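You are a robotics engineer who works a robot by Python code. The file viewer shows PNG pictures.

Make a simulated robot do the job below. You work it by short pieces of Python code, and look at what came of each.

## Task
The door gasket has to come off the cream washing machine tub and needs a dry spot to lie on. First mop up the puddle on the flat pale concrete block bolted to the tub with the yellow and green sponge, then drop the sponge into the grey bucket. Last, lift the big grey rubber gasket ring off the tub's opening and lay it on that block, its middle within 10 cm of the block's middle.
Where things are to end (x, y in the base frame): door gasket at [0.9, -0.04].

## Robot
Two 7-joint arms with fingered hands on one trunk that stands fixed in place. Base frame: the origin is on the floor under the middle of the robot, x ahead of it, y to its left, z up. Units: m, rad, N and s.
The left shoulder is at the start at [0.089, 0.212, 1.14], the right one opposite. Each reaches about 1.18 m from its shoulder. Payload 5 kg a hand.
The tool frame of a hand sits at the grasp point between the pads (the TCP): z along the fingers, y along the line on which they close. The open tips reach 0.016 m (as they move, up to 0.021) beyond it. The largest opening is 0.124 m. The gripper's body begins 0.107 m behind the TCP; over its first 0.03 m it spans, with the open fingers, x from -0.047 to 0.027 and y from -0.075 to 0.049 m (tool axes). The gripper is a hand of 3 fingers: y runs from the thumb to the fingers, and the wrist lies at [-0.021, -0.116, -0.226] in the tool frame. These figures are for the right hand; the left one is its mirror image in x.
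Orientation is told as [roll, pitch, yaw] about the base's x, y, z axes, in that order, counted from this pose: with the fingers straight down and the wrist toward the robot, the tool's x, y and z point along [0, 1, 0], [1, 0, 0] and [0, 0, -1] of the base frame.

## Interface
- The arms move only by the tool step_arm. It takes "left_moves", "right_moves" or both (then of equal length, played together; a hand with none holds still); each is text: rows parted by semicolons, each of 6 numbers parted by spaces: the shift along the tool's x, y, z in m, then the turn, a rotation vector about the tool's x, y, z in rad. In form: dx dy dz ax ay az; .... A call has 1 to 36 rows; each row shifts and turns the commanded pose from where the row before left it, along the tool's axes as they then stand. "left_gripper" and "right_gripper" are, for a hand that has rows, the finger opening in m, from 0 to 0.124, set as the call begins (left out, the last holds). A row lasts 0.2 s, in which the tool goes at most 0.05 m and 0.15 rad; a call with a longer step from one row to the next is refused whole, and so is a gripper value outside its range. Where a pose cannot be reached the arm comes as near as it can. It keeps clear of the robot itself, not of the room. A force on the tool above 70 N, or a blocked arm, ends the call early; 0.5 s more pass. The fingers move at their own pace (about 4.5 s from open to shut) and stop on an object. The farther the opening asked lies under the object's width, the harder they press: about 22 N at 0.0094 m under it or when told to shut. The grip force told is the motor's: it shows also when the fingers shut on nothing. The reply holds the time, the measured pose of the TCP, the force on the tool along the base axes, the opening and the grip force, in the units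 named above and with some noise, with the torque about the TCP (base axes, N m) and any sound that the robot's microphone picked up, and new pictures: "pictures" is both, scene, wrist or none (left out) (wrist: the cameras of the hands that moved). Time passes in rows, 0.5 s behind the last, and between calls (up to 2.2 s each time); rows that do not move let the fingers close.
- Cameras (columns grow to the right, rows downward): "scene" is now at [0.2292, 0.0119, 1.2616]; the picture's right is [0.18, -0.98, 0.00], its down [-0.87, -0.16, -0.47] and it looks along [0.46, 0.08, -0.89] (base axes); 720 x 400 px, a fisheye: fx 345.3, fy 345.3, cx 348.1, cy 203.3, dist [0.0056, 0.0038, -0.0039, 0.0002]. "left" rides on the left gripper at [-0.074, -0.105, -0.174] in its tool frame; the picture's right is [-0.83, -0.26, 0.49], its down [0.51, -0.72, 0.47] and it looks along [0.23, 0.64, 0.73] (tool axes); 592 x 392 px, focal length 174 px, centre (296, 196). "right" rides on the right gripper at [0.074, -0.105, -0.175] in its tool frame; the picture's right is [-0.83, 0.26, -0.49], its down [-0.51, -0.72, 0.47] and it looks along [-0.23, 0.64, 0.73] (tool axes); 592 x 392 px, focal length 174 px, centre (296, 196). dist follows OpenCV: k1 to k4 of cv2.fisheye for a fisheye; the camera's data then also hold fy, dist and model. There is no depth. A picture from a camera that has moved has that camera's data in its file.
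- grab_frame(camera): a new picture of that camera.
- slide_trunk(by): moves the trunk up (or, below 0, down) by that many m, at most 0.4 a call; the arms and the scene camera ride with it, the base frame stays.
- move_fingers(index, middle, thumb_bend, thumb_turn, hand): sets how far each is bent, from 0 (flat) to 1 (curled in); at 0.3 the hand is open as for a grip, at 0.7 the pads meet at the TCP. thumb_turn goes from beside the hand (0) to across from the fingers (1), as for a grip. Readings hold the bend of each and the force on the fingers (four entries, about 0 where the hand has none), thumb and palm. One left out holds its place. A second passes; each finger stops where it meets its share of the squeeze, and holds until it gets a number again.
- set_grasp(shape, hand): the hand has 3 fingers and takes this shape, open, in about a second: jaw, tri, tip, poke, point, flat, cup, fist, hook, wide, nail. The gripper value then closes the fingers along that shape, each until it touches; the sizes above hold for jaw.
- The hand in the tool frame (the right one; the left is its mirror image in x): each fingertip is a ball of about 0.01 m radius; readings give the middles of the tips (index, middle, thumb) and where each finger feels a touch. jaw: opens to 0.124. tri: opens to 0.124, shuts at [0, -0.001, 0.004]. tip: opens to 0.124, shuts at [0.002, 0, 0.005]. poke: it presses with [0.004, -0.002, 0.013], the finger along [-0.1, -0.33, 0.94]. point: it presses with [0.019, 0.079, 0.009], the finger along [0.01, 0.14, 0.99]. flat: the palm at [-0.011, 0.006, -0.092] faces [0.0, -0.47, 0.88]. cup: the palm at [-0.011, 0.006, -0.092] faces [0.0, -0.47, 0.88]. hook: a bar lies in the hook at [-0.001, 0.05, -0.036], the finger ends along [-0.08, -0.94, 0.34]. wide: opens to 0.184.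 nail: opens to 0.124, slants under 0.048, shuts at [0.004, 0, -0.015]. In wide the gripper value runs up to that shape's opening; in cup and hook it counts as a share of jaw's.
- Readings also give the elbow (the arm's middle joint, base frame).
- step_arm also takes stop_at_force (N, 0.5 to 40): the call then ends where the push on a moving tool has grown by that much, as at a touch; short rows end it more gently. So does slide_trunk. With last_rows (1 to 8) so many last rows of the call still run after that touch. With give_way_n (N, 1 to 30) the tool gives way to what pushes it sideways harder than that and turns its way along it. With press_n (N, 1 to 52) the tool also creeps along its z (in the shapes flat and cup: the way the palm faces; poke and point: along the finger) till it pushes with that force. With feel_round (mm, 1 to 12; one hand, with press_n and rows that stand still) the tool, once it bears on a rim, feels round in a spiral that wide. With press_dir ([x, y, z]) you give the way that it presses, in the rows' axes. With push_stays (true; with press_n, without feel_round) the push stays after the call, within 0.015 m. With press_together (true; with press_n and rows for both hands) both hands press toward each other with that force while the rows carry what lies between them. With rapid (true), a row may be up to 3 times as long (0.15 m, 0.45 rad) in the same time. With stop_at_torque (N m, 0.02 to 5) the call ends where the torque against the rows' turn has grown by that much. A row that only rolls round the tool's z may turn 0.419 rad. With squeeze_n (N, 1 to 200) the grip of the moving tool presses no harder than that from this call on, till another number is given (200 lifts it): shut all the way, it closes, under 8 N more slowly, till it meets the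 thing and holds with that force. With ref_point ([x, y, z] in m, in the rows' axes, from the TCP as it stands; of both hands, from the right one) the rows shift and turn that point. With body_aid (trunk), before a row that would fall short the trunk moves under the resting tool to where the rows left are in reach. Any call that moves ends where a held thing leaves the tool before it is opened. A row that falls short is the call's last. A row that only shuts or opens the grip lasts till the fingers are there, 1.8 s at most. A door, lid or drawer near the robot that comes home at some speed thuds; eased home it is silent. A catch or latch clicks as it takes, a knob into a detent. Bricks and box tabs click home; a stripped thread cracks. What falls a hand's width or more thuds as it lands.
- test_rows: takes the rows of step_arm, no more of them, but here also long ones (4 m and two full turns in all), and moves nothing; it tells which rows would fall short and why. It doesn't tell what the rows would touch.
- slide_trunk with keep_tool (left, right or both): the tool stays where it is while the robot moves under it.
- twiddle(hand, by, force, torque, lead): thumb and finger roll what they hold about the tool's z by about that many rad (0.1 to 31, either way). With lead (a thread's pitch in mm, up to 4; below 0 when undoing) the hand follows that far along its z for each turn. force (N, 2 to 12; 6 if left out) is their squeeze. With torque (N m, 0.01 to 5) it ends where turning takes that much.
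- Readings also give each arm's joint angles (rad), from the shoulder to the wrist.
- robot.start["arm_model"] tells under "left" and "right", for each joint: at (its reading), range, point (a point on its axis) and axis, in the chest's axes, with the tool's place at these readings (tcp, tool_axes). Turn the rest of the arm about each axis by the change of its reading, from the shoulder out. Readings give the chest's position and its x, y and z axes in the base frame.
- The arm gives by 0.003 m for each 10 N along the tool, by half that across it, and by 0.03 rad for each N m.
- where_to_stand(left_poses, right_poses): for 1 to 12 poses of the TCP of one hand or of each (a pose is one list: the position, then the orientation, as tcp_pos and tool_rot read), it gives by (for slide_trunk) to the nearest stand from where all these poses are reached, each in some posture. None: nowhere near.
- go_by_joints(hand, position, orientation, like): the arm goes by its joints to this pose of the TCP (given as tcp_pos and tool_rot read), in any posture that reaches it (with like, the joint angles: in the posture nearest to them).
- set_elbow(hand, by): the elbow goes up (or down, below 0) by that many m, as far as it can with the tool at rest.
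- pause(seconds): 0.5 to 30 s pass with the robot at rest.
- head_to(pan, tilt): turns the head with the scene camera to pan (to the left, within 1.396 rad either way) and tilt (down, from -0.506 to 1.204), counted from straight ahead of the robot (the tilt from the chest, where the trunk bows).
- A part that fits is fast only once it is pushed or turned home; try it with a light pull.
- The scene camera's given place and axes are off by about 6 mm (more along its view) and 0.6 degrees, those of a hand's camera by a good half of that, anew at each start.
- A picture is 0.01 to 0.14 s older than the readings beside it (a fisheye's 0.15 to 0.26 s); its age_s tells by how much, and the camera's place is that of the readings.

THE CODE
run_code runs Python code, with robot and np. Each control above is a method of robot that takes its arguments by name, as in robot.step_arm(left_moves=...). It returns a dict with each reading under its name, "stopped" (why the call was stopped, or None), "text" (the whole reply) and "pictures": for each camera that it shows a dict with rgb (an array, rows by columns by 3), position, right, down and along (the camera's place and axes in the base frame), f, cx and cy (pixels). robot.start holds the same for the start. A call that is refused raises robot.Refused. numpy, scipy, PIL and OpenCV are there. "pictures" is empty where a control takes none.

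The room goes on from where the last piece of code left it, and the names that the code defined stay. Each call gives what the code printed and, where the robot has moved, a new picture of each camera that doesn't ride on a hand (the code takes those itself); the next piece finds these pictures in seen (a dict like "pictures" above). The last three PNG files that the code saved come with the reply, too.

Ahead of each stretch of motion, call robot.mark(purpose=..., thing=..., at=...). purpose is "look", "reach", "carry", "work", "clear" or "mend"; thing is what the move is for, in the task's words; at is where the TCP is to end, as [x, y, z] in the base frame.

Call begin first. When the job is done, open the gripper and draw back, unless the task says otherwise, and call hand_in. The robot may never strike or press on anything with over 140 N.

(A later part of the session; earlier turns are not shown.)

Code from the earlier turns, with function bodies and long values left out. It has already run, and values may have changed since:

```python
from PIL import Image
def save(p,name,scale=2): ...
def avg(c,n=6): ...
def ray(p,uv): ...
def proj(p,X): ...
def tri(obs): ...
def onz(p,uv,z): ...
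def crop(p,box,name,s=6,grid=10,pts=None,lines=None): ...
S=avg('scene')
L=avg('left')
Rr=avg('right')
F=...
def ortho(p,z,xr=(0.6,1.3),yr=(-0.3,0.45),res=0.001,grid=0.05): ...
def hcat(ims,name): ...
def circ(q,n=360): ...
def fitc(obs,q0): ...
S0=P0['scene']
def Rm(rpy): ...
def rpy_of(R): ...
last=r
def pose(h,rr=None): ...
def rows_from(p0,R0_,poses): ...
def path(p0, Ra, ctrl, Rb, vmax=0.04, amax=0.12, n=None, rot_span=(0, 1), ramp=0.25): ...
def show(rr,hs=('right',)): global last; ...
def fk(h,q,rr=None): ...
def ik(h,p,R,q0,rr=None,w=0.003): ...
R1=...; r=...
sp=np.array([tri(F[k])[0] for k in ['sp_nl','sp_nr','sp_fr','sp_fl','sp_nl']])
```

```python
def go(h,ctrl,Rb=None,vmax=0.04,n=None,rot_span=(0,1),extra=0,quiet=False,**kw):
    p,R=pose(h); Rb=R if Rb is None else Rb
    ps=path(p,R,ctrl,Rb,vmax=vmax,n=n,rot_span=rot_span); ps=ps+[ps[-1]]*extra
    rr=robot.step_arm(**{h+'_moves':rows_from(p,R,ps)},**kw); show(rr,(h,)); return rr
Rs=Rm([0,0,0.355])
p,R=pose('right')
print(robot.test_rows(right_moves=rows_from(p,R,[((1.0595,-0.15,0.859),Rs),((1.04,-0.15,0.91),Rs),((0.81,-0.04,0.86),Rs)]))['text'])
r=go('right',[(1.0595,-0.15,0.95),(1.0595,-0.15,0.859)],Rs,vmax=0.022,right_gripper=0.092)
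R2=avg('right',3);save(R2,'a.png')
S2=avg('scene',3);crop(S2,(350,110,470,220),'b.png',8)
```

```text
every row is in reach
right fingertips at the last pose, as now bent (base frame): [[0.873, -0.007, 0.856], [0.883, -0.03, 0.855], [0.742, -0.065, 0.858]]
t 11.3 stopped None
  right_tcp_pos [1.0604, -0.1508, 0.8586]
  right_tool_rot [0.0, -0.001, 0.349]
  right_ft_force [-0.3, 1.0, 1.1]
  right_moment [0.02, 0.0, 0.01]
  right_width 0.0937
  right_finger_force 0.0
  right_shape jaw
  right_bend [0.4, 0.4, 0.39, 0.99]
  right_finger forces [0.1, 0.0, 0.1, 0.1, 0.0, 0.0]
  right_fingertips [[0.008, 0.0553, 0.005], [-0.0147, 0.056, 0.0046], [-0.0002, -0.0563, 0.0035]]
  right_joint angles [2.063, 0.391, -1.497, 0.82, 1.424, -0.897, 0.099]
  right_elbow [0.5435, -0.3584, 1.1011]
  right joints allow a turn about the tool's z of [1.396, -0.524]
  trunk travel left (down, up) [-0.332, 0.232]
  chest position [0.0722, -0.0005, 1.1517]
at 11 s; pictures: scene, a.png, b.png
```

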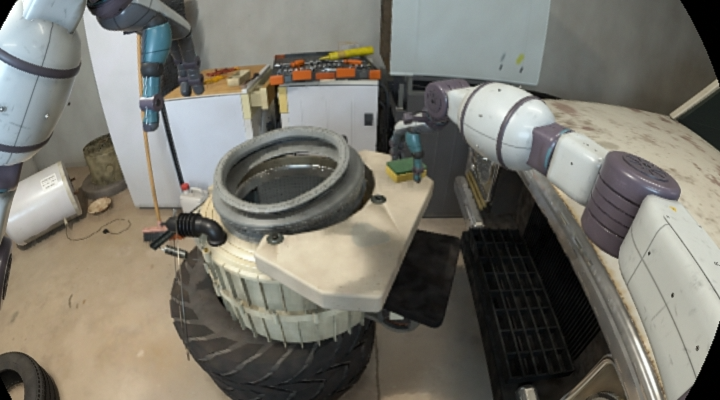

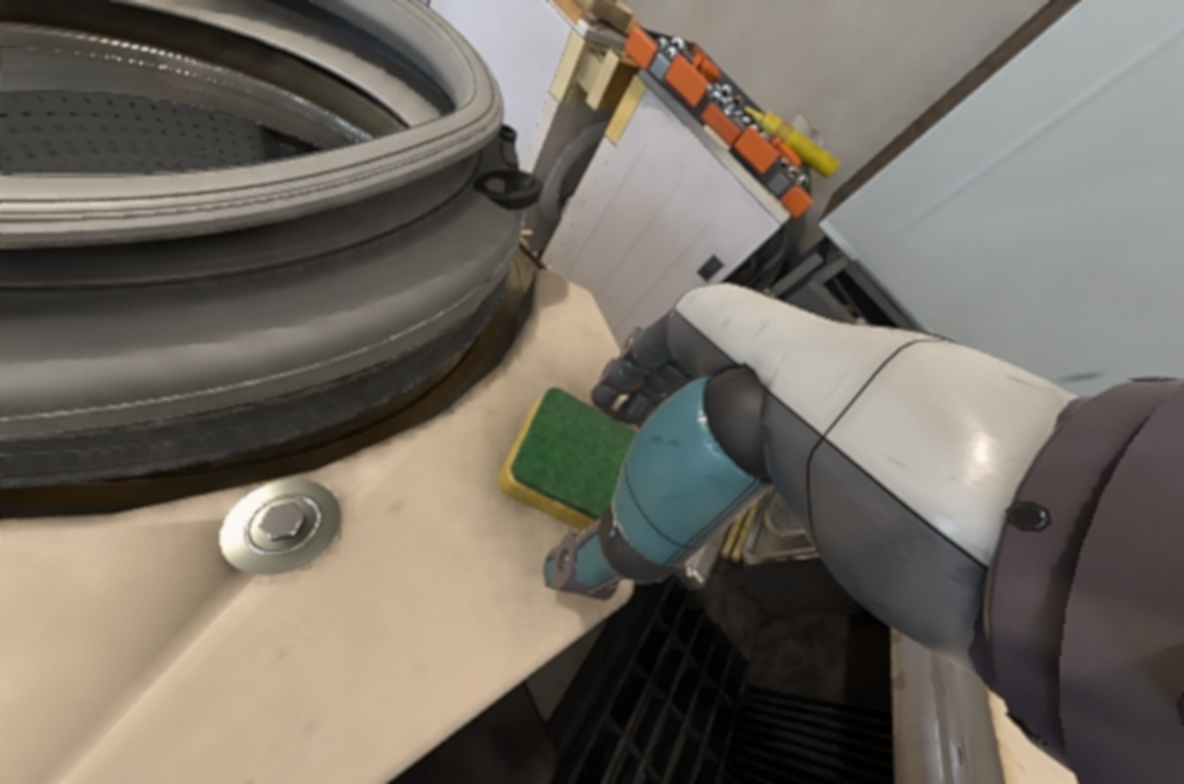

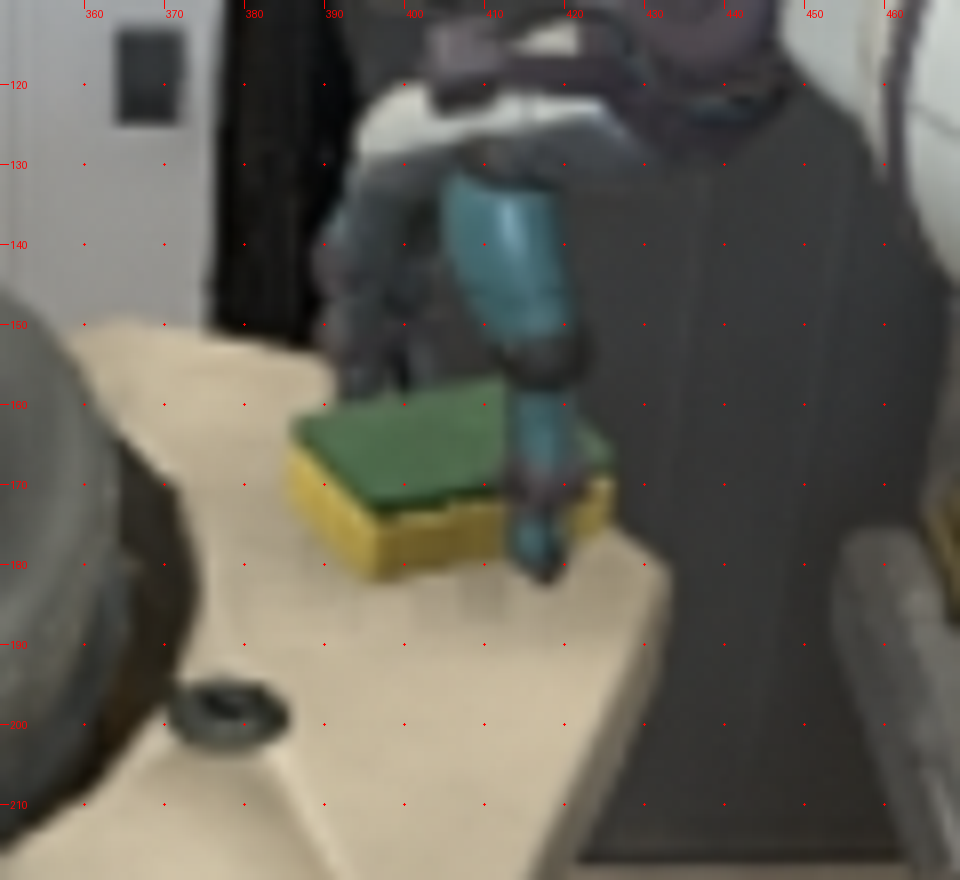

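```python
print(tri([(R1,(247.5,225.3)),(R2,(276.5,193.5)),(L,(396.5,120.5)),(Rr,(210,145.5))]))
print(tri([(R1,(163.5,274.3)),(R2,(141,260)),(L,(415.5,152.5)),(Rr,(174,169))]))
r=robot.step_arm(right_moves='0 0 0.002 0 0 0; 0 0 0.002 0 0 0; 0 0 0 0 0 0; 0 0 0 0 0 0; 0 0 0 0 0 0; 0 0 0 0 0 0; 0 0 0 0 0 0',right_gripper=0.04,squeeze_n=12)
show(r)
R3=avg('right',3);save(R3,'a.png')
S3=avg('scene',3);crop(S3,(350,110,470,220),'b.png',8)
hcat([ortho(pp,0.83,(0.70,0.98),(-0.16,0.1),res=0.0005,grid=0.02) for pp in (L,Rr,R1)],'c.png')
```

```text
(array([ 1.0714, -0.097 ,  0.8657]), [[-0.2, 0.5], [-0.5, -1.7], [-0.2, -0.4], [0.2, 0.7]])
(array([ 0.9394, -0.0674,  0.8409]), [[-0.2, -0.2], [-1.2, -0.6], [-0.7, -0.8], [-0.1, 1.2]])
t 13.2 stopped None
  right_tcp_pos [1.0595, -0.1511, 0.8558]
  right_tool_rot [0.0, -0.001, 0.349]
  right_ft_force [-0.2, -0.2, 0.3]
  right_mean force [0.13, 0.15, 0.37]
  right_moment [-0.02, 0.0, 0.0]
  right_width 0.0382
  right_finger_force 4.8
  right_shape jaw
  right_bend [0.62, 0.6, 0.56, 1.0]
  right_finger forces [0.1, 0.1, 0.0, 0.1, 0.1, 0.1]
  right_fingertips [[0.0086, 0.0229, 0.0054], [-0.0151, 0.0255, 0.0047], [-0.0003, -0.0311, 0.0032]]
  right_joint angles [2.059, 0.396, -1.499, 0.833, 1.417, -0.894, 0.108]
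  right_elbow [0.5401, -0.3652, 1.1005]
  right joints allow a turn about the tool's z of [1.396, -0.524]
  trunk travel left (down, up) [-0.332, 0.232]
  chest position [0.0722, -0.0005, 1.1517]
at 13 s; pictures: scene, a.png, b.png, c.png
```

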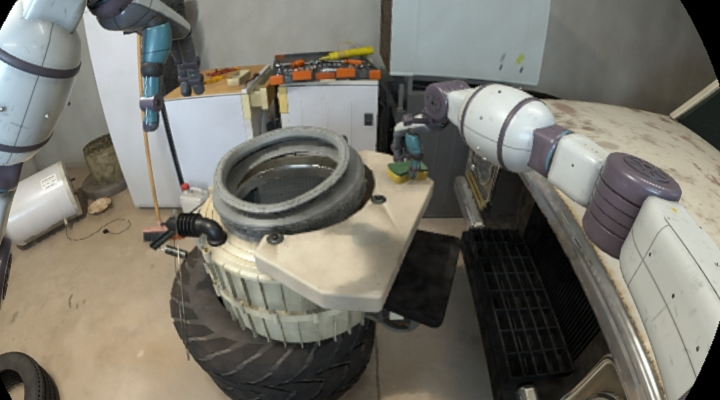

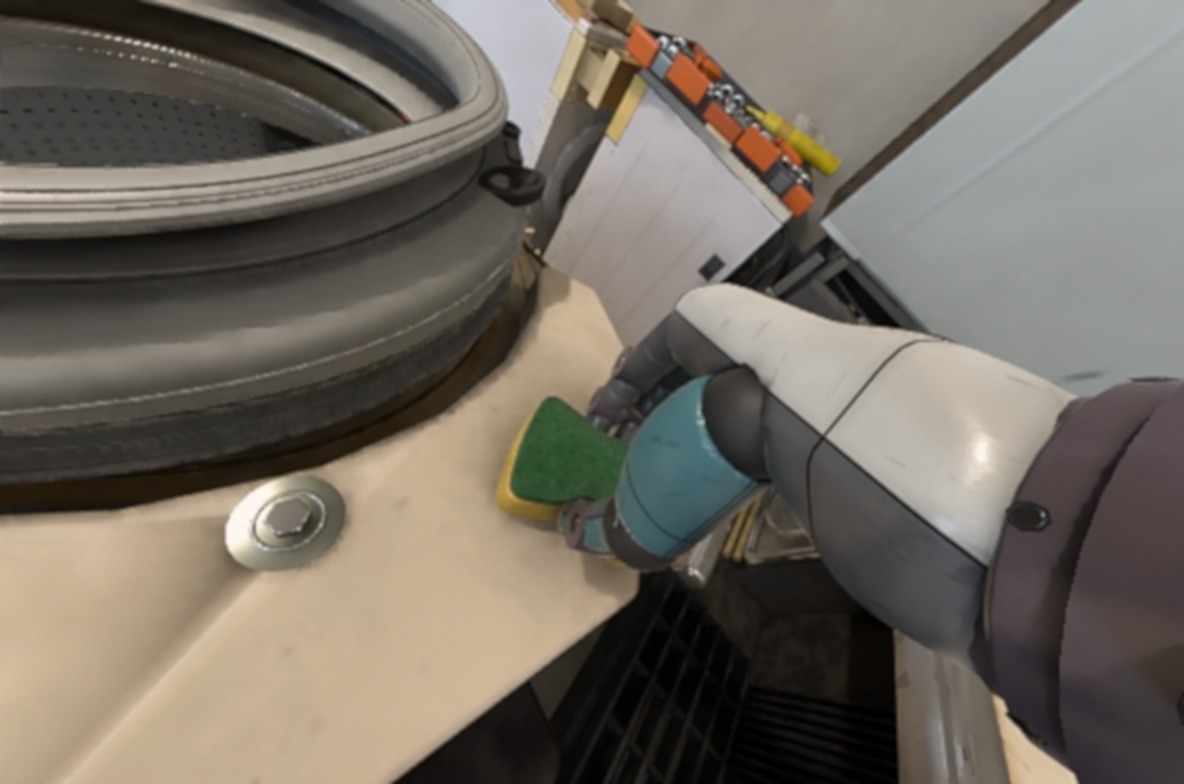

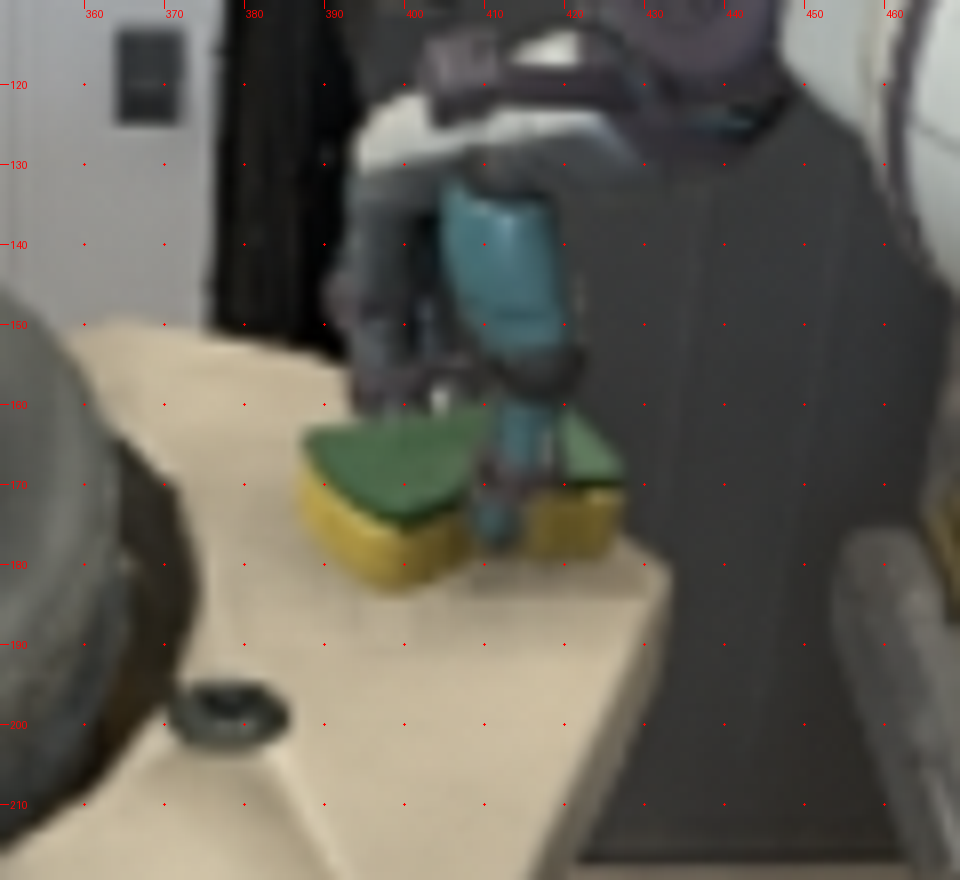

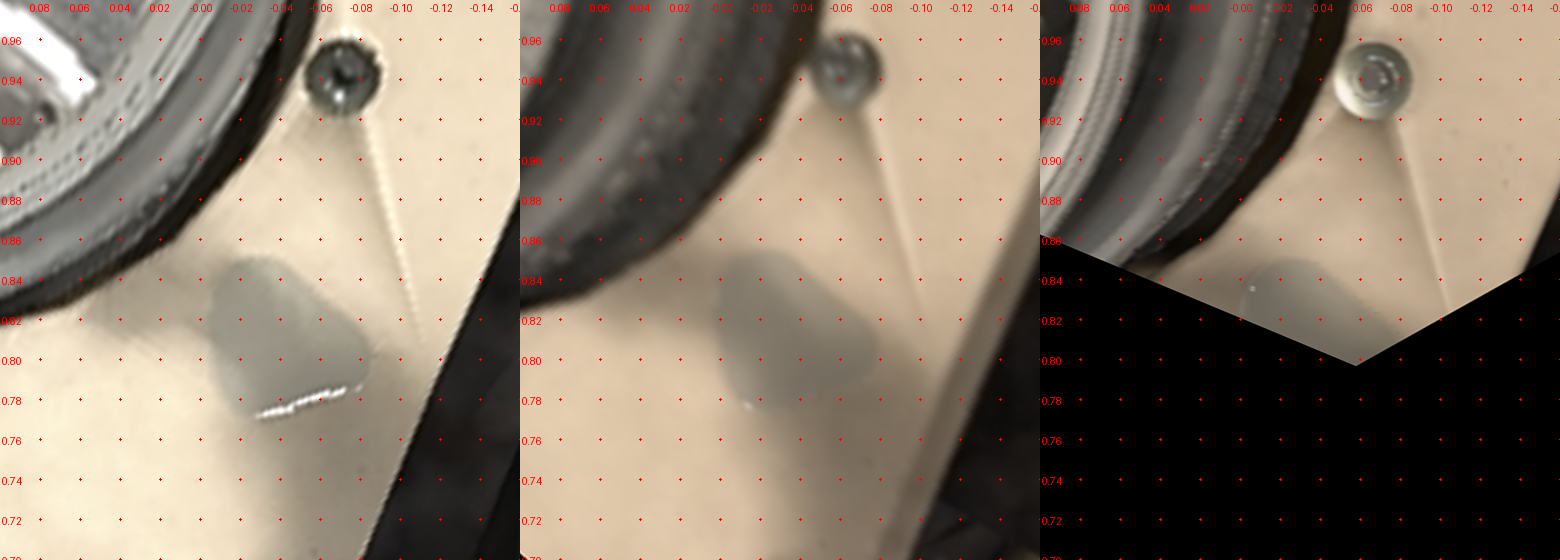

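```python
pc=np.array([0.81,-0.04,0]);er=np.array([np.cos(0.76),np.sin(0.76),0]);et=np.array([er[1],-er[0],0])
st=pc+0.024*er+0.005*et+[0,0,0.857]
Rw=Rm([0,0,0.76])
robot.mark(purpose="carry",thing="yellow and green sponge",at=st.round(3).tolist())
r=go('right',[(1.0595,-0.151,0.915),(0.98,-0.135,0.925),(st[0]+0.02,st[1]-0.04,0.925),(st[0],st[1],0.90),st],Rw,vmax=0.03,rot_span=(0.1,0.85),extra=2)
R4=avg('right',3);save(R4,'a.png')
S4=avg('scene',3);crop(S4,(300,160,440,300),'b.png',7)
L4=avg('left',3);crop(L4,(380,120,520,260),'c.png',7)
```

```text
t 17.0 stopped None
  right_tcp_pos [0.829, -0.0265, 0.8558]
  right_tool_rot [0.003, 0.001, 0.77]
  right_ft_force [0.6, 0.1, -0.3]
  right_mean force [-0.05, -0.01, 0.36]
  right_moment [0.04, 0.04, 0.0]
  right_width 0.0383
  right_finger_force 0.4
  right_shape jaw
  right_bend [0.59, 0.59, 0.55, 1.0]
  right_finger forces [0.0, 0.0, 0.0, 0.1, 0.1, 0.1]
  right_fingertips [[0.0083, 0.0261, 0.0061], [-0.0163, 0.0261, 0.0054], [-0.0014, -0.0384, 0.0044]]
  right_joint angles [2.058, 0.649, -1.553, 1.639, 1.326, -0.908, 0.281]
  right_elbow [0.4879, -0.4695, 1.1016]
  right joints allow a turn about the tool's z of [2.967, -2.967]
  trunk travel left (down, up) [-0.332, 0.232]
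  chest position [0.0718, -0.001, 1.151]
at 17 s; pictures: scene, a.png, b.png, c.png
```

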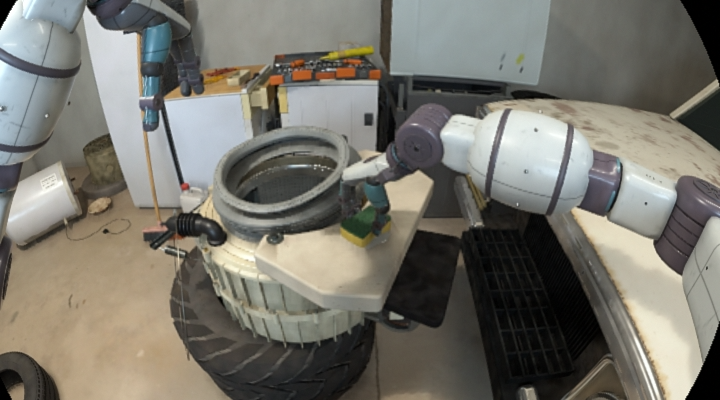

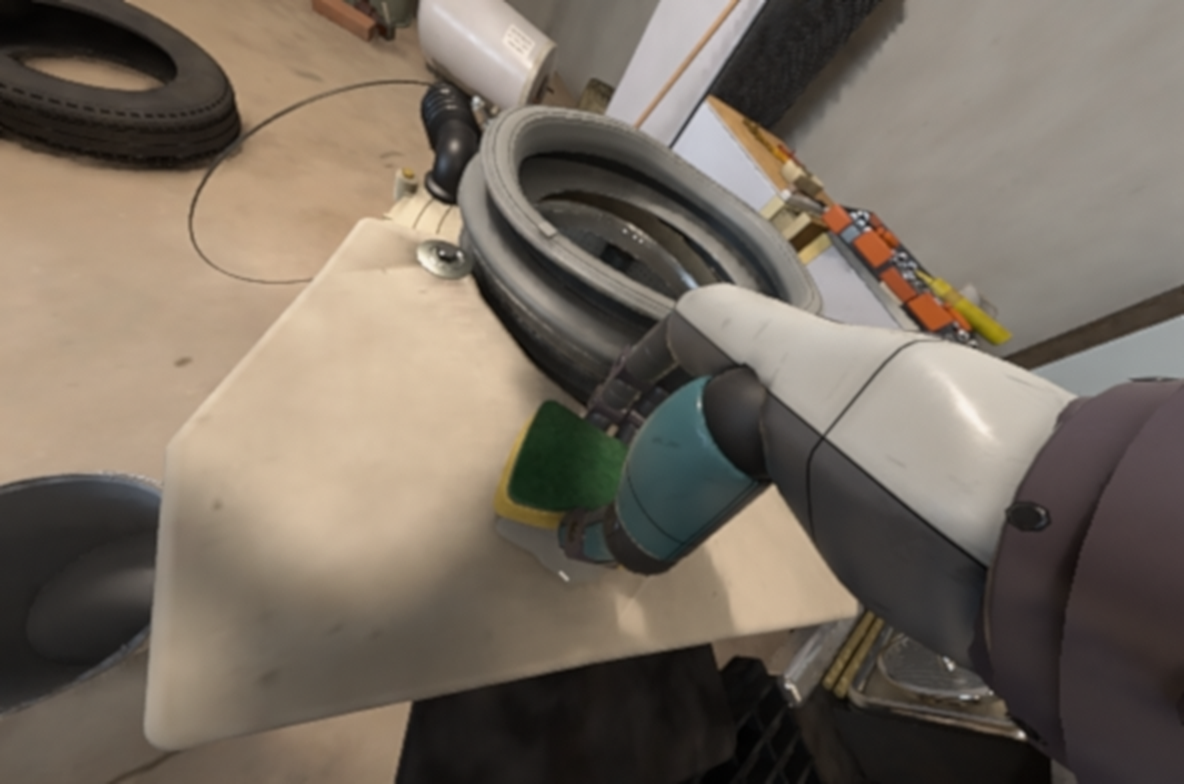

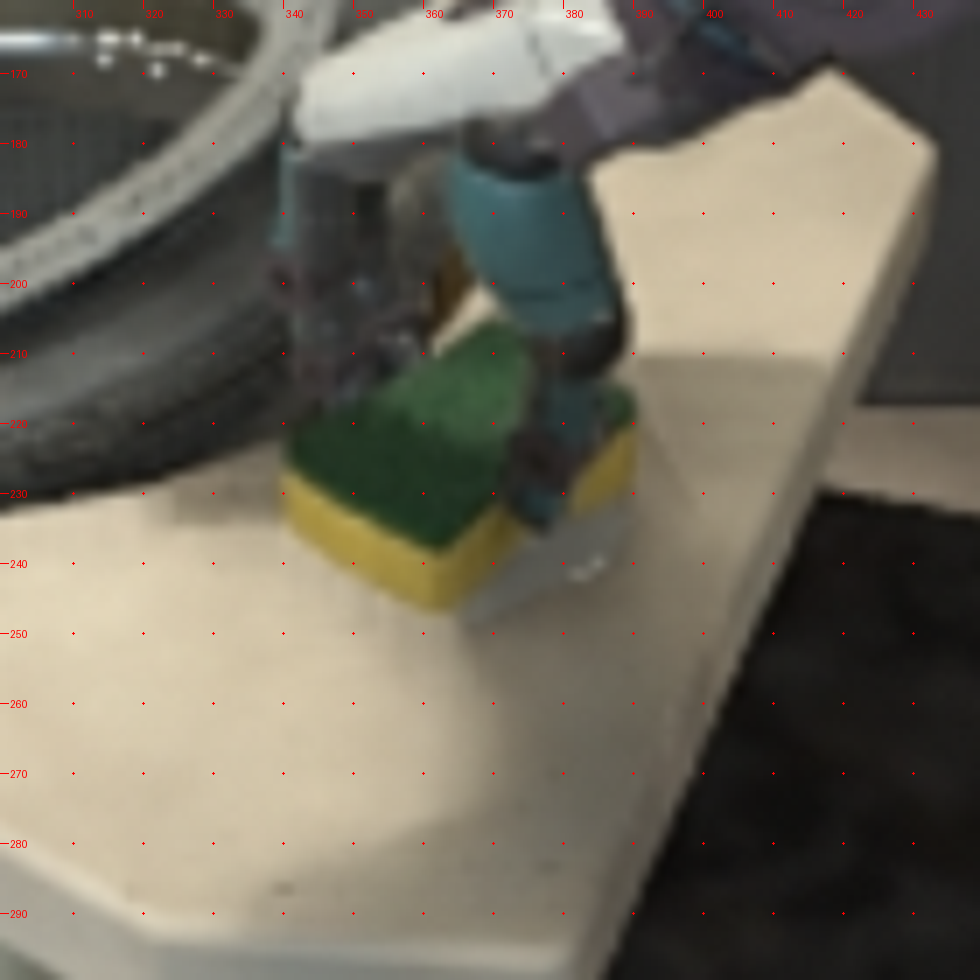

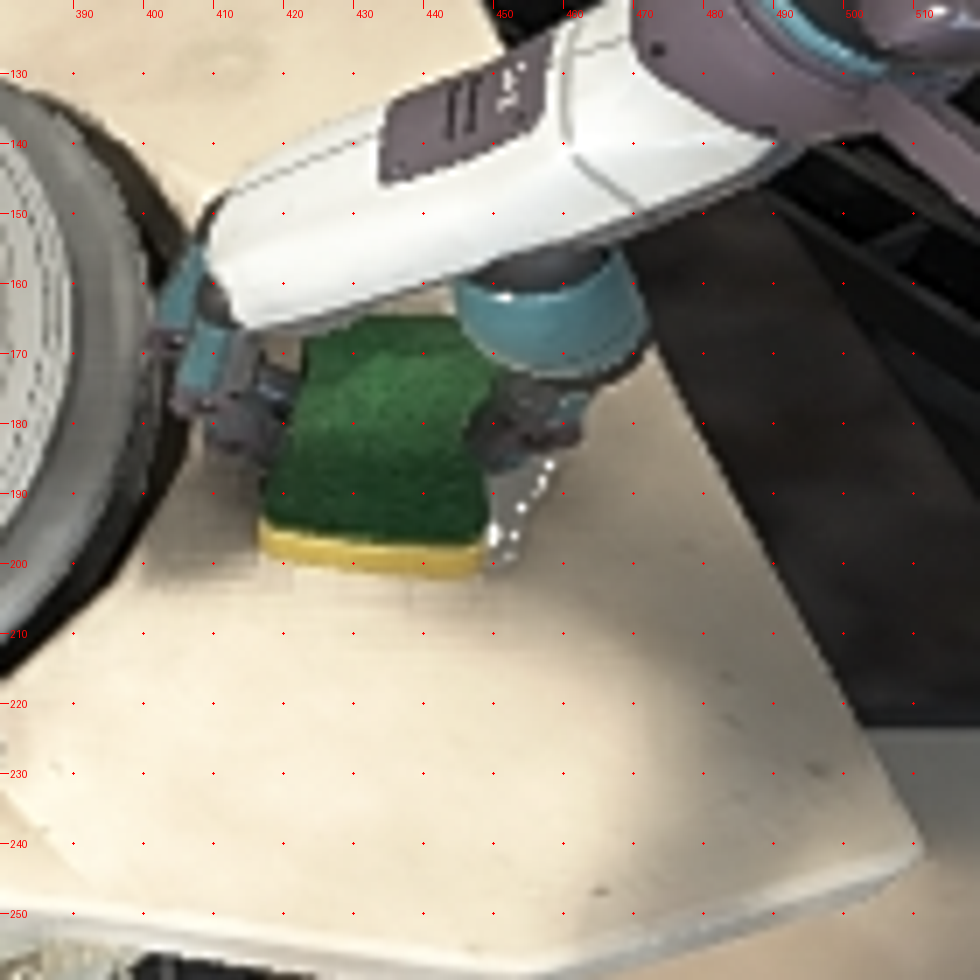

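```python
p,R=pose('right')
pts=[]
N=30
for i in range(1,N+1):
    a=i/N
    rr_=0.024-0.058*(a*a*(3-2*a))
    tt=0.005-0.008*min(1,3*a)-0.024*np.sin(2*np.pi*2*a)*min(1,6*a,6*(1-a)+0.0)
    q=pc+rr_*er+tt*et;q[2]=p[2];pts.append((q,Rw))
ps=[(p,Rw)]*4+pts
robot.mark(purpose="work",thing="puddle on the concrete block",at=pts[-1][0].round(3).tolist())
r=robot.step_arm(right_moves=rows_from(p,R,ps),right_gripper=0.036,press_n=3)
show(r)
R5=avg('right',3);save(R5,'a.png')
S5=avg('scene',3);crop(S5,(300,160,440,300),'b.png',7)
L5=avg('left',3);crop(L5,(380,120,520,260),'c.png',7)
```

```text
t 24.3 stopped None
  right_tcp_pos [0.7842, -0.063, 0.8524]
  right_tool_rot [0.0, 0.002, 0.753]
  right_ft_force [1.8, -1.8, 2.5]
  right_moment [0.0, 0.02, 0.02]
  right_width 0.0373
  right_finger_force 3.0
  right_shape jaw
  right_bend [0.61, 0.6, 0.57, 1.0]
  right_finger forces [0.0, 0.0, 0.0, 0.1, 0.0, 0.0]
  right_fingertips [[0.01, 0.0235, 0.0049], [-0.0162, 0.0253, 0.0061], [-0.0003, -0.0361, 0.0044]]
  right_joint angles [2.011, 0.764, -1.51, 1.794, 1.257, -0.941, 0.346]
  right_elbow [0.4588, -0.5164, 1.0899]
  right joints allow a turn about the tool's z of [2.618, -3.142]
  trunk travel left (down, up) [-0.332, 0.232]
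  chest position [0.0718, -0.001, 1.151]
at 24 s; pictures: scene, a.png, b.png, c.png
```

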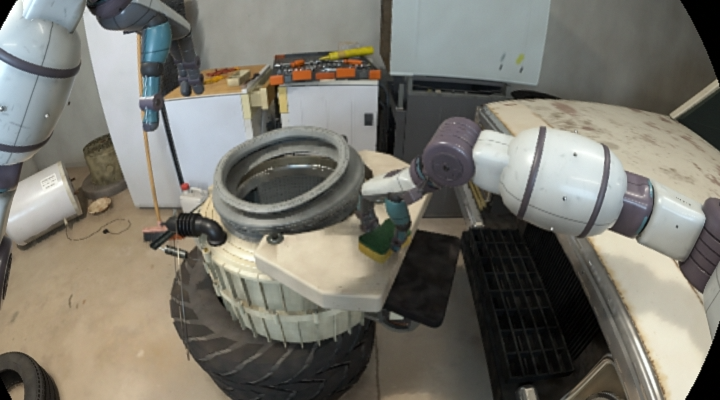

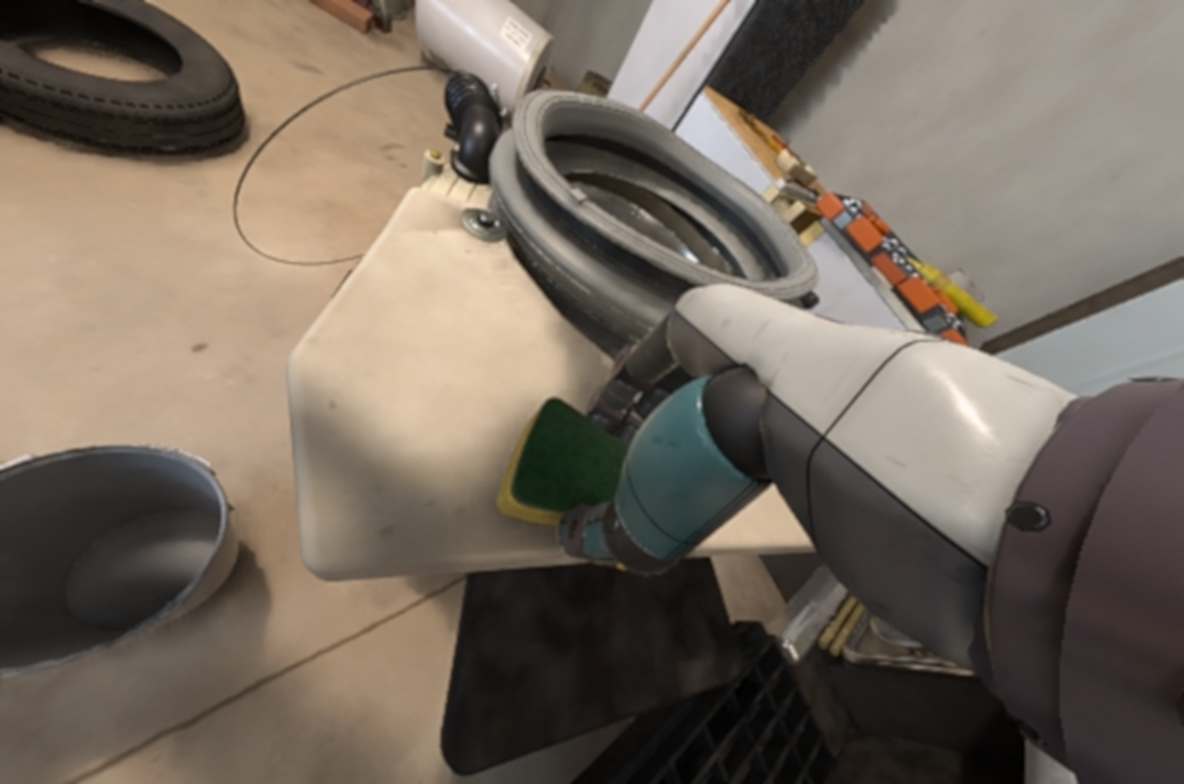

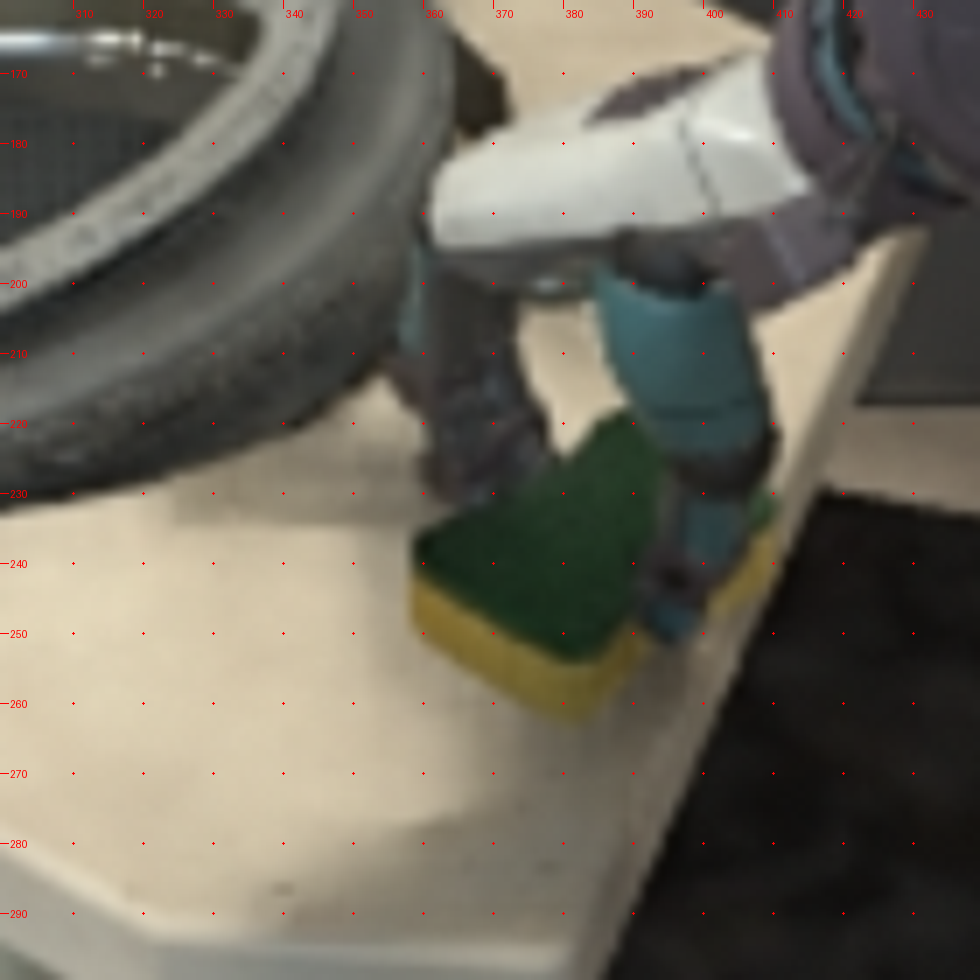

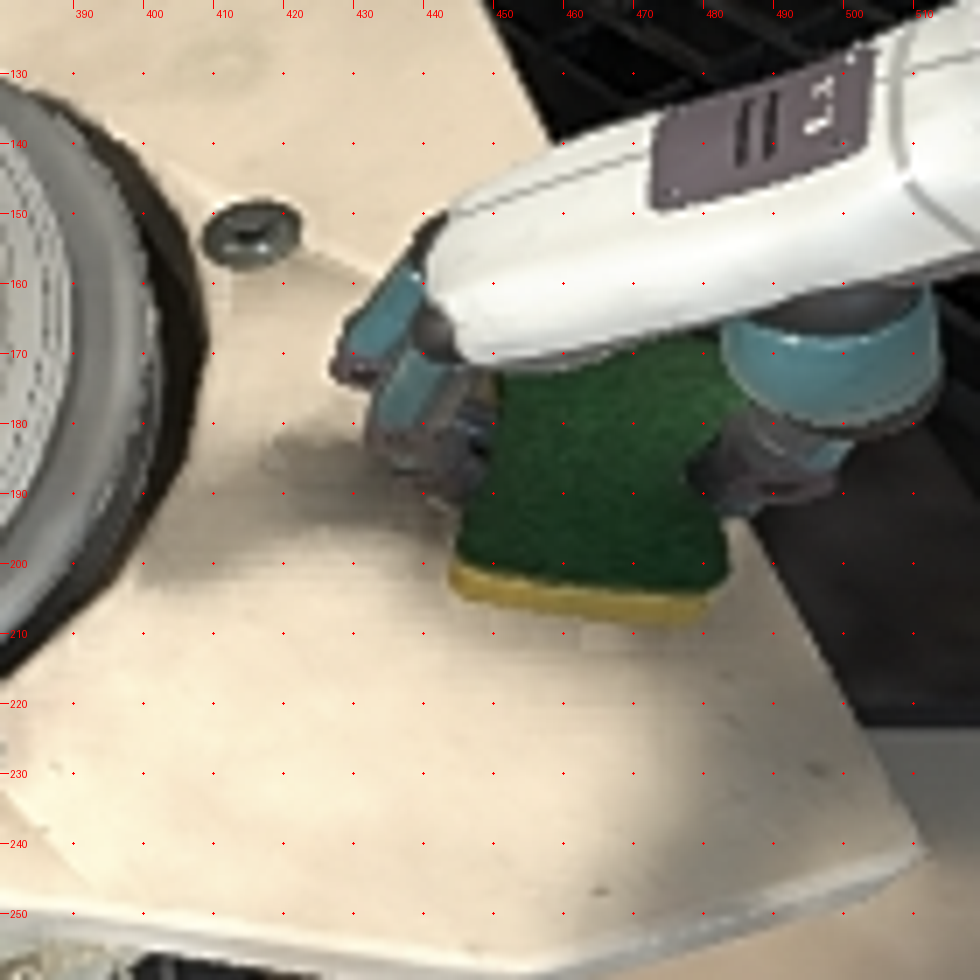

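```python
L5=avg('left',10);S5=avg('scene',10)
def enh(im,lo=110,hi=250):
    a=np.array(im).astype(float);return Image.fromarray(np.clip((a-lo)/(hi-lo)*255,0,255).astype(np.uint8))
hcat([enh(ortho(pp,0.832,(0.70,1.16),(-0.24,0.1),res=0.0006,grid=0.04)) for pp in (L,L4,L5)],'a.png')
hcat([enh(ortho(pp,0.832,(0.70,1.16),(-0.24,0.1),res=0.0006,grid=0.04),100,230) for pp in (S,S4,S5)],'b.png')
```

```text
at 24 s; pictures: a.png, b.png
```

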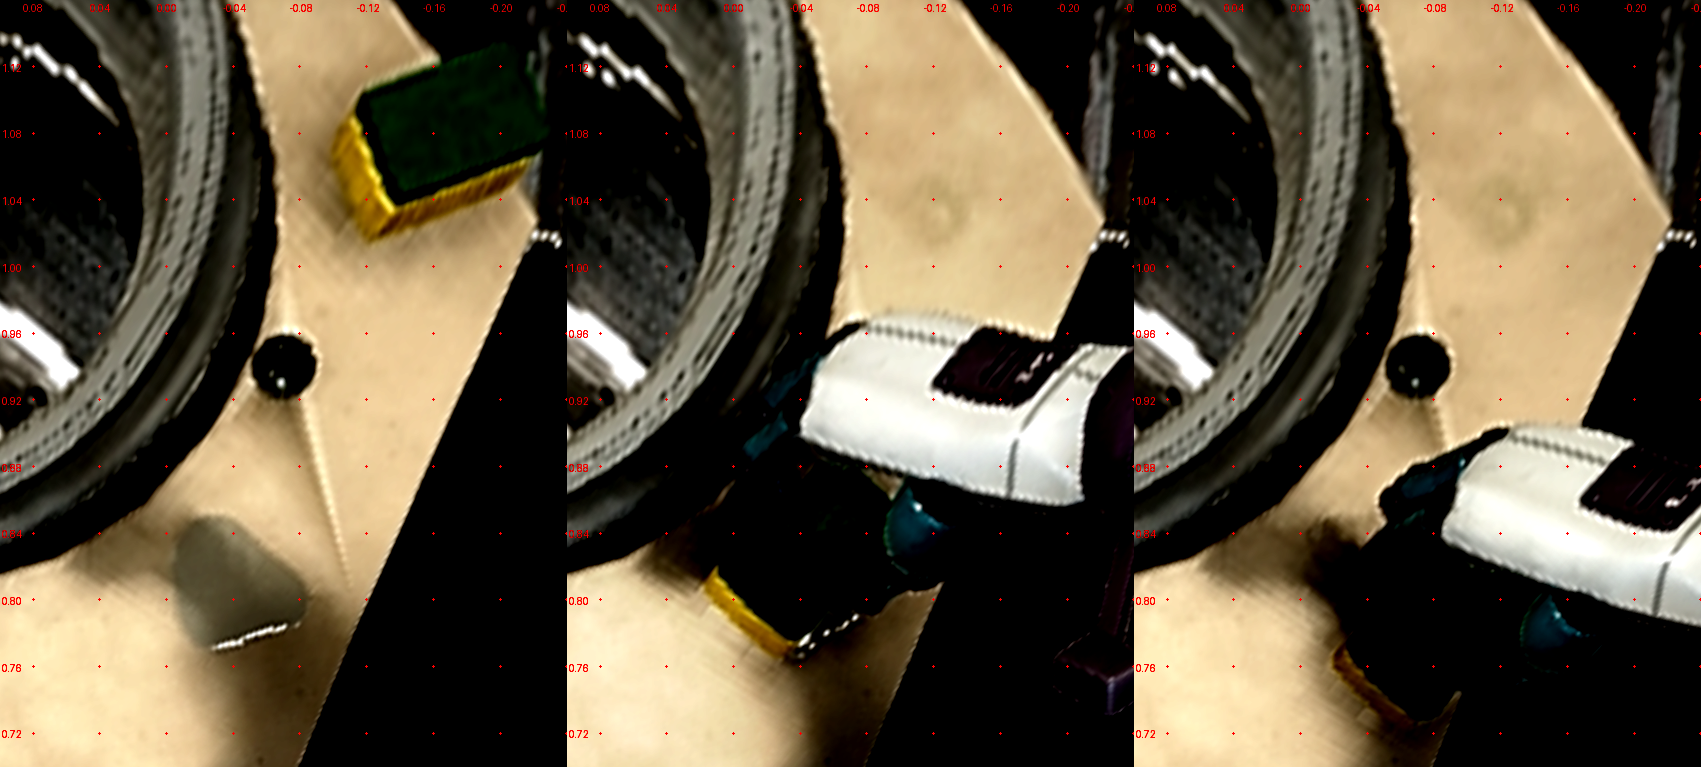

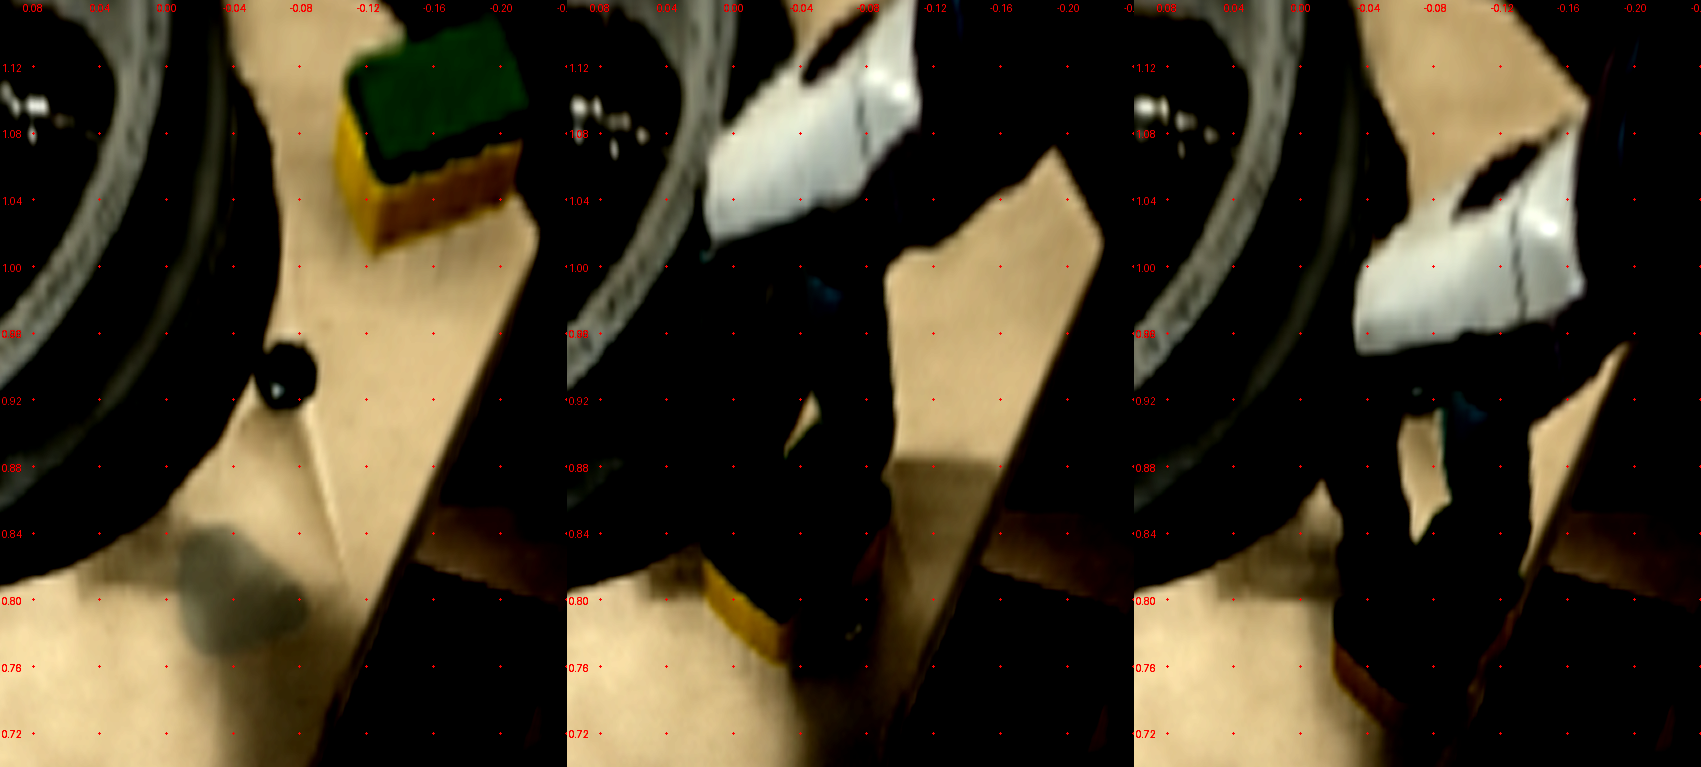

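```python
p,R=pose('right')
for rpy,z in [([0,0,0.76],0.33),([0,0,1.0],0.33),([0,0.3,0.9],0.30),([0,0.3,0.9],0.24),([0,0.5,0.9],0.22),([0,0,0.76],0.42)]:
    Rb=Rm(rpy)
    ps=[(p+[0,0,0.06],R),((0.58,-0.03,0.92),R),((0.47,0.06,0.8),R),((0.41,0.13,0.55),Rb),((0.39,0.155,z+0.08),Rb),((0.39,0.155,z),Rb)]
    print(rpy,z,robot.test_rows(right_moves=rows_from(p,R,ps))['text'])
```

```text
[0, 0, 0.76] 0.33 every row is in reach
right fingertips at the last pose, as now bent (base frame): [[0.399, 0.178, 0.324], [0.417, 0.161, 0.323], [0.362, 0.13, 0.325]]
[0, 0, 1.0] 0.33 every row is in reach
right fingertips at the last pose, as now bent (base frame): [[0.393, 0.18, 0.324], [0.415, 0.167, 0.323], [0.368, 0.124, 0.325]]
[0, 0.3, 0.9] 0.3 every row is in reach
right fingertips at the last pose, as now bent (base frame): [[0.394, 0.177, 0.287], [0.414, 0.162, 0.285], [0.366, 0.127, 0.306]]
[0, 0.3, 0.9] 0.24 every row is in reach
right fingertips at the last pose, as now bent (base frame): [[0.394, 0.177, 0.227], [0.414, 0.162, 0.226], [0.366, 0.127, 0.246]]
[0, 0.5, 0.9] 0.22 every row is in reach
right fingertips at the last pose, as now bent (base frame): [[0.392, 0.175, 0.203], [0.412, 0.16, 0.201], [0.367, 0.128, 0.232]]
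[0, 0, 0.76] 0.42 every row is in reach
right fingertips at the last pose, as now bent (base frame): [[0.399, 0.178, 0.414], [0.417, 0.161, 0.413], [0.362, 0.13, 0.415]]
at 24 s; pictures: scene
```

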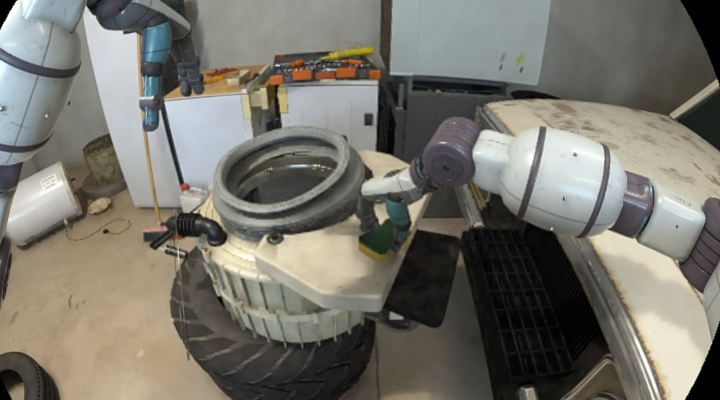

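```python
def sim(h,ps,q=None,every=2):
    q=np.array(last[h+'_joint angles']) if q is None else q
    for i,(a,B) in enumerate(ps):
        q,e=ik(h,np.array(a),B,q)
        if i%every==0 or i==len(ps)-1:
            pts=fk(h,q)[2];print(np.array(a).round(3),'elbow',pts[3].round(3),'wrist',pts[5].round(3),q.round(2),round(e,4))
    return q
Rb=Rm([0,0.1,0.76])
ps1=path(p,R,[p+[0,0,0.07],(0.70,-0.01,0.94),(0.56,0.08,0.93)],R)
ps2=path(ps1[-1][0],R,[(0.47,0.14,0.90),(0.40,0.16,0.7),(0.39,0.16,0.5),(0.39,0.16,0.29)],Rb)
q=sim('right',ps1+ps2)
```

```text
[ 0.784 -0.063  0.859] elbow [ 0.456 -0.517  1.092] wrist [ 0.714 -0.157  1.085] [ 2.02  0.76 -1.51  1.79  1.27 -0.95  0.34] 0.0
[ 0.761 -0.048  0.903] elbow [ 0.457 -0.518  1.112] wrist [ 0.692 -0.143  1.129] [ 2.07  0.77 -1.49  1.86  1.28 -1.01  0.41] 0.0
[ 0.703 -0.011  0.927] elbow [ 0.462 -0.513  1.123] wrist [ 0.633 -0.106  1.152] [ 2.1   0.75 -1.48  2.01  1.23 -1.08  0.57] 0.0
[0.641 0.028 0.932] elbow [ 0.474 -0.497  1.126] wrist [ 0.572 -0.066  1.158] [ 2.11  0.71 -1.48  2.14  1.15 -1.15  0.75] 0.0
[0.582 0.066 0.931] elbow [ 0.493 -0.47   1.126] wrist [ 0.513 -0.029  1.157] [ 2.11  0.64 -1.48  2.25  1.08 -1.23  0.93] 0.0
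[0.56 0.08 0.93] elbow [ 0.502 -0.456  1.125] wrist [ 0.49  -0.014  1.156] [ 2.11  0.61 -1.49  2.29  1.06 -1.26  0.99] 0.0
[0.549 0.087 0.926] elbow [ 0.506 -0.448  1.123] wrist [ 0.48  -0.007  1.152] [ 2.11  0.59 -1.49  2.3   1.04 -1.28  1.02] 0.0
[0.519 0.106 0.909] elbow [ 0.518 -0.424  1.112] wrist [0.451 0.013 1.136] [ 2.09  0.53 -1.52  2.34  0.98 -1.32  1.11] 0.0
[0.476 0.131 0.866] elbow [ 0.531 -0.387  1.081] wrist [0.41  0.039 1.093] [ 2.02  0.45 -1.58  2.38  0.85 -1.38  1.22] 0.0
[0.441 0.147 0.797] elbow [ 0.532 -0.359  1.029] wrist [0.377 0.056 1.026] [ 1.92  0.38 -1.69  2.38  0.68 -1.4   1.3 ] 0.0
[0.42  0.154 0.722] elbow [ 0.519 -0.346  0.977] wrist [0.357 0.065 0.952] [ 1.81  0.36 -1.8   2.33  0.51 -1.38  1.33] 0.0
[0.405 0.157 0.644] elbow [ 0.501 -0.34   0.931] wrist [0.344 0.07  0.875] [ 1.71  0.34 -1.9   2.25  0.37 -1.33  1.34] 0.0
[0.397 0.159 0.566] elbow [ 0.48  -0.336  0.891] wrist [0.338 0.074 0.798] [ 1.62  0.33 -1.97  2.13  0.25 -1.24  1.35] 0.0
[0.393 0.16  0.487] elbow [ 0.458 -0.327  0.856] wrist [0.335 0.076 0.72 ] [ 1.53  0.31 -2.02  1.98  0.16 -1.14  1.36] 0.0
[0.391 0.16  0.408] elbow [ 0.435 -0.314  0.824] wrist [0.335 0.078 0.642] [ 1.45  0.28 -2.05  1.81  0.09 -1.03  1.38] 0.0
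[0.39  0.16  0.342] elbow [ 0.414 -0.297  0.798] wrist [0.336 0.08  0.578] [ 1.38  0.24 -2.07  1.64  0.04 -0.93  1.4 ] 0.0
[0.39  0.16  0.303] elbow [ 0.4   -0.284  0.782] wrist [0.337 0.08  0.539] [ 1.34  0.22 -2.08  1.53  0.01 -0.86  1.42] 0.0
[0.39 0.16 0.29] elbow [ 0.395 -0.279  0.777] wrist [0.337 0.081 0.526] [ 1.32  0.21 -2.08  1.49  0.   -0.84  1.42] 0.0
at 24 s; pictures: none, as the robot has not moved
```

```python
robot.mark(purpose="carry",thing="sponge to the grey bucket",at=[0.39,0.16,0.27])
r=go('right',[p+[0,0,0.07],(0.70,-0.01,0.94),(0.53,0.10,0.92)],Rw,vmax=0.035)
R6=avg('right',6);save(R6,'a.png')
L6=avg('left',8);S6=avg('scene',8)
crop(L6,(350,100,525,275),'b.png',6)
hcat([enh(ortho(pp,0.832,(0.62,1.08),(-0.24,0.1),res=0.0006,grid=0.04),70,250) for pp in (L,L6,R6)],'c.png')
```

```text
t 27.3 stopped None
  right_tcp_pos [0.5264, 0.1001, 0.9186]
  right_tool_rot [0.003, 0.004, 0.764]
  right_ft_force [1.0, -0.2, 0.4]
  right_moment [0.01, 0.0, -0.02]
  right_width 0.0373
  right_finger_force 2.6
  right_shape jaw
  right_bend [0.61, 0.6, 0.57, 1.0]
  right_finger forces [0.0, 0.0, 0.1, 0.0, 0.1, 0.0]
  right_fingertips [[0.01, 0.0235, 0.0049], [-0.0162, 0.0253, 0.0061], [-0.0003, -0.0361, 0.0044]]
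  right_joint angles [2.091, 0.553, -1.499, 2.334, 1.005, -1.3, 1.072]
  right_elbow [0.5156, -0.4315, 1.1177]
  right joints allow a turn about the tool's z of [2.269, -4.014]
  trunk travel left (down, up) [-0.331, 0.232]
  chest position [0.0729, -0.0008, 1.1517]
at 27 s; pictures: scene, a.png, b.png, c.png
```

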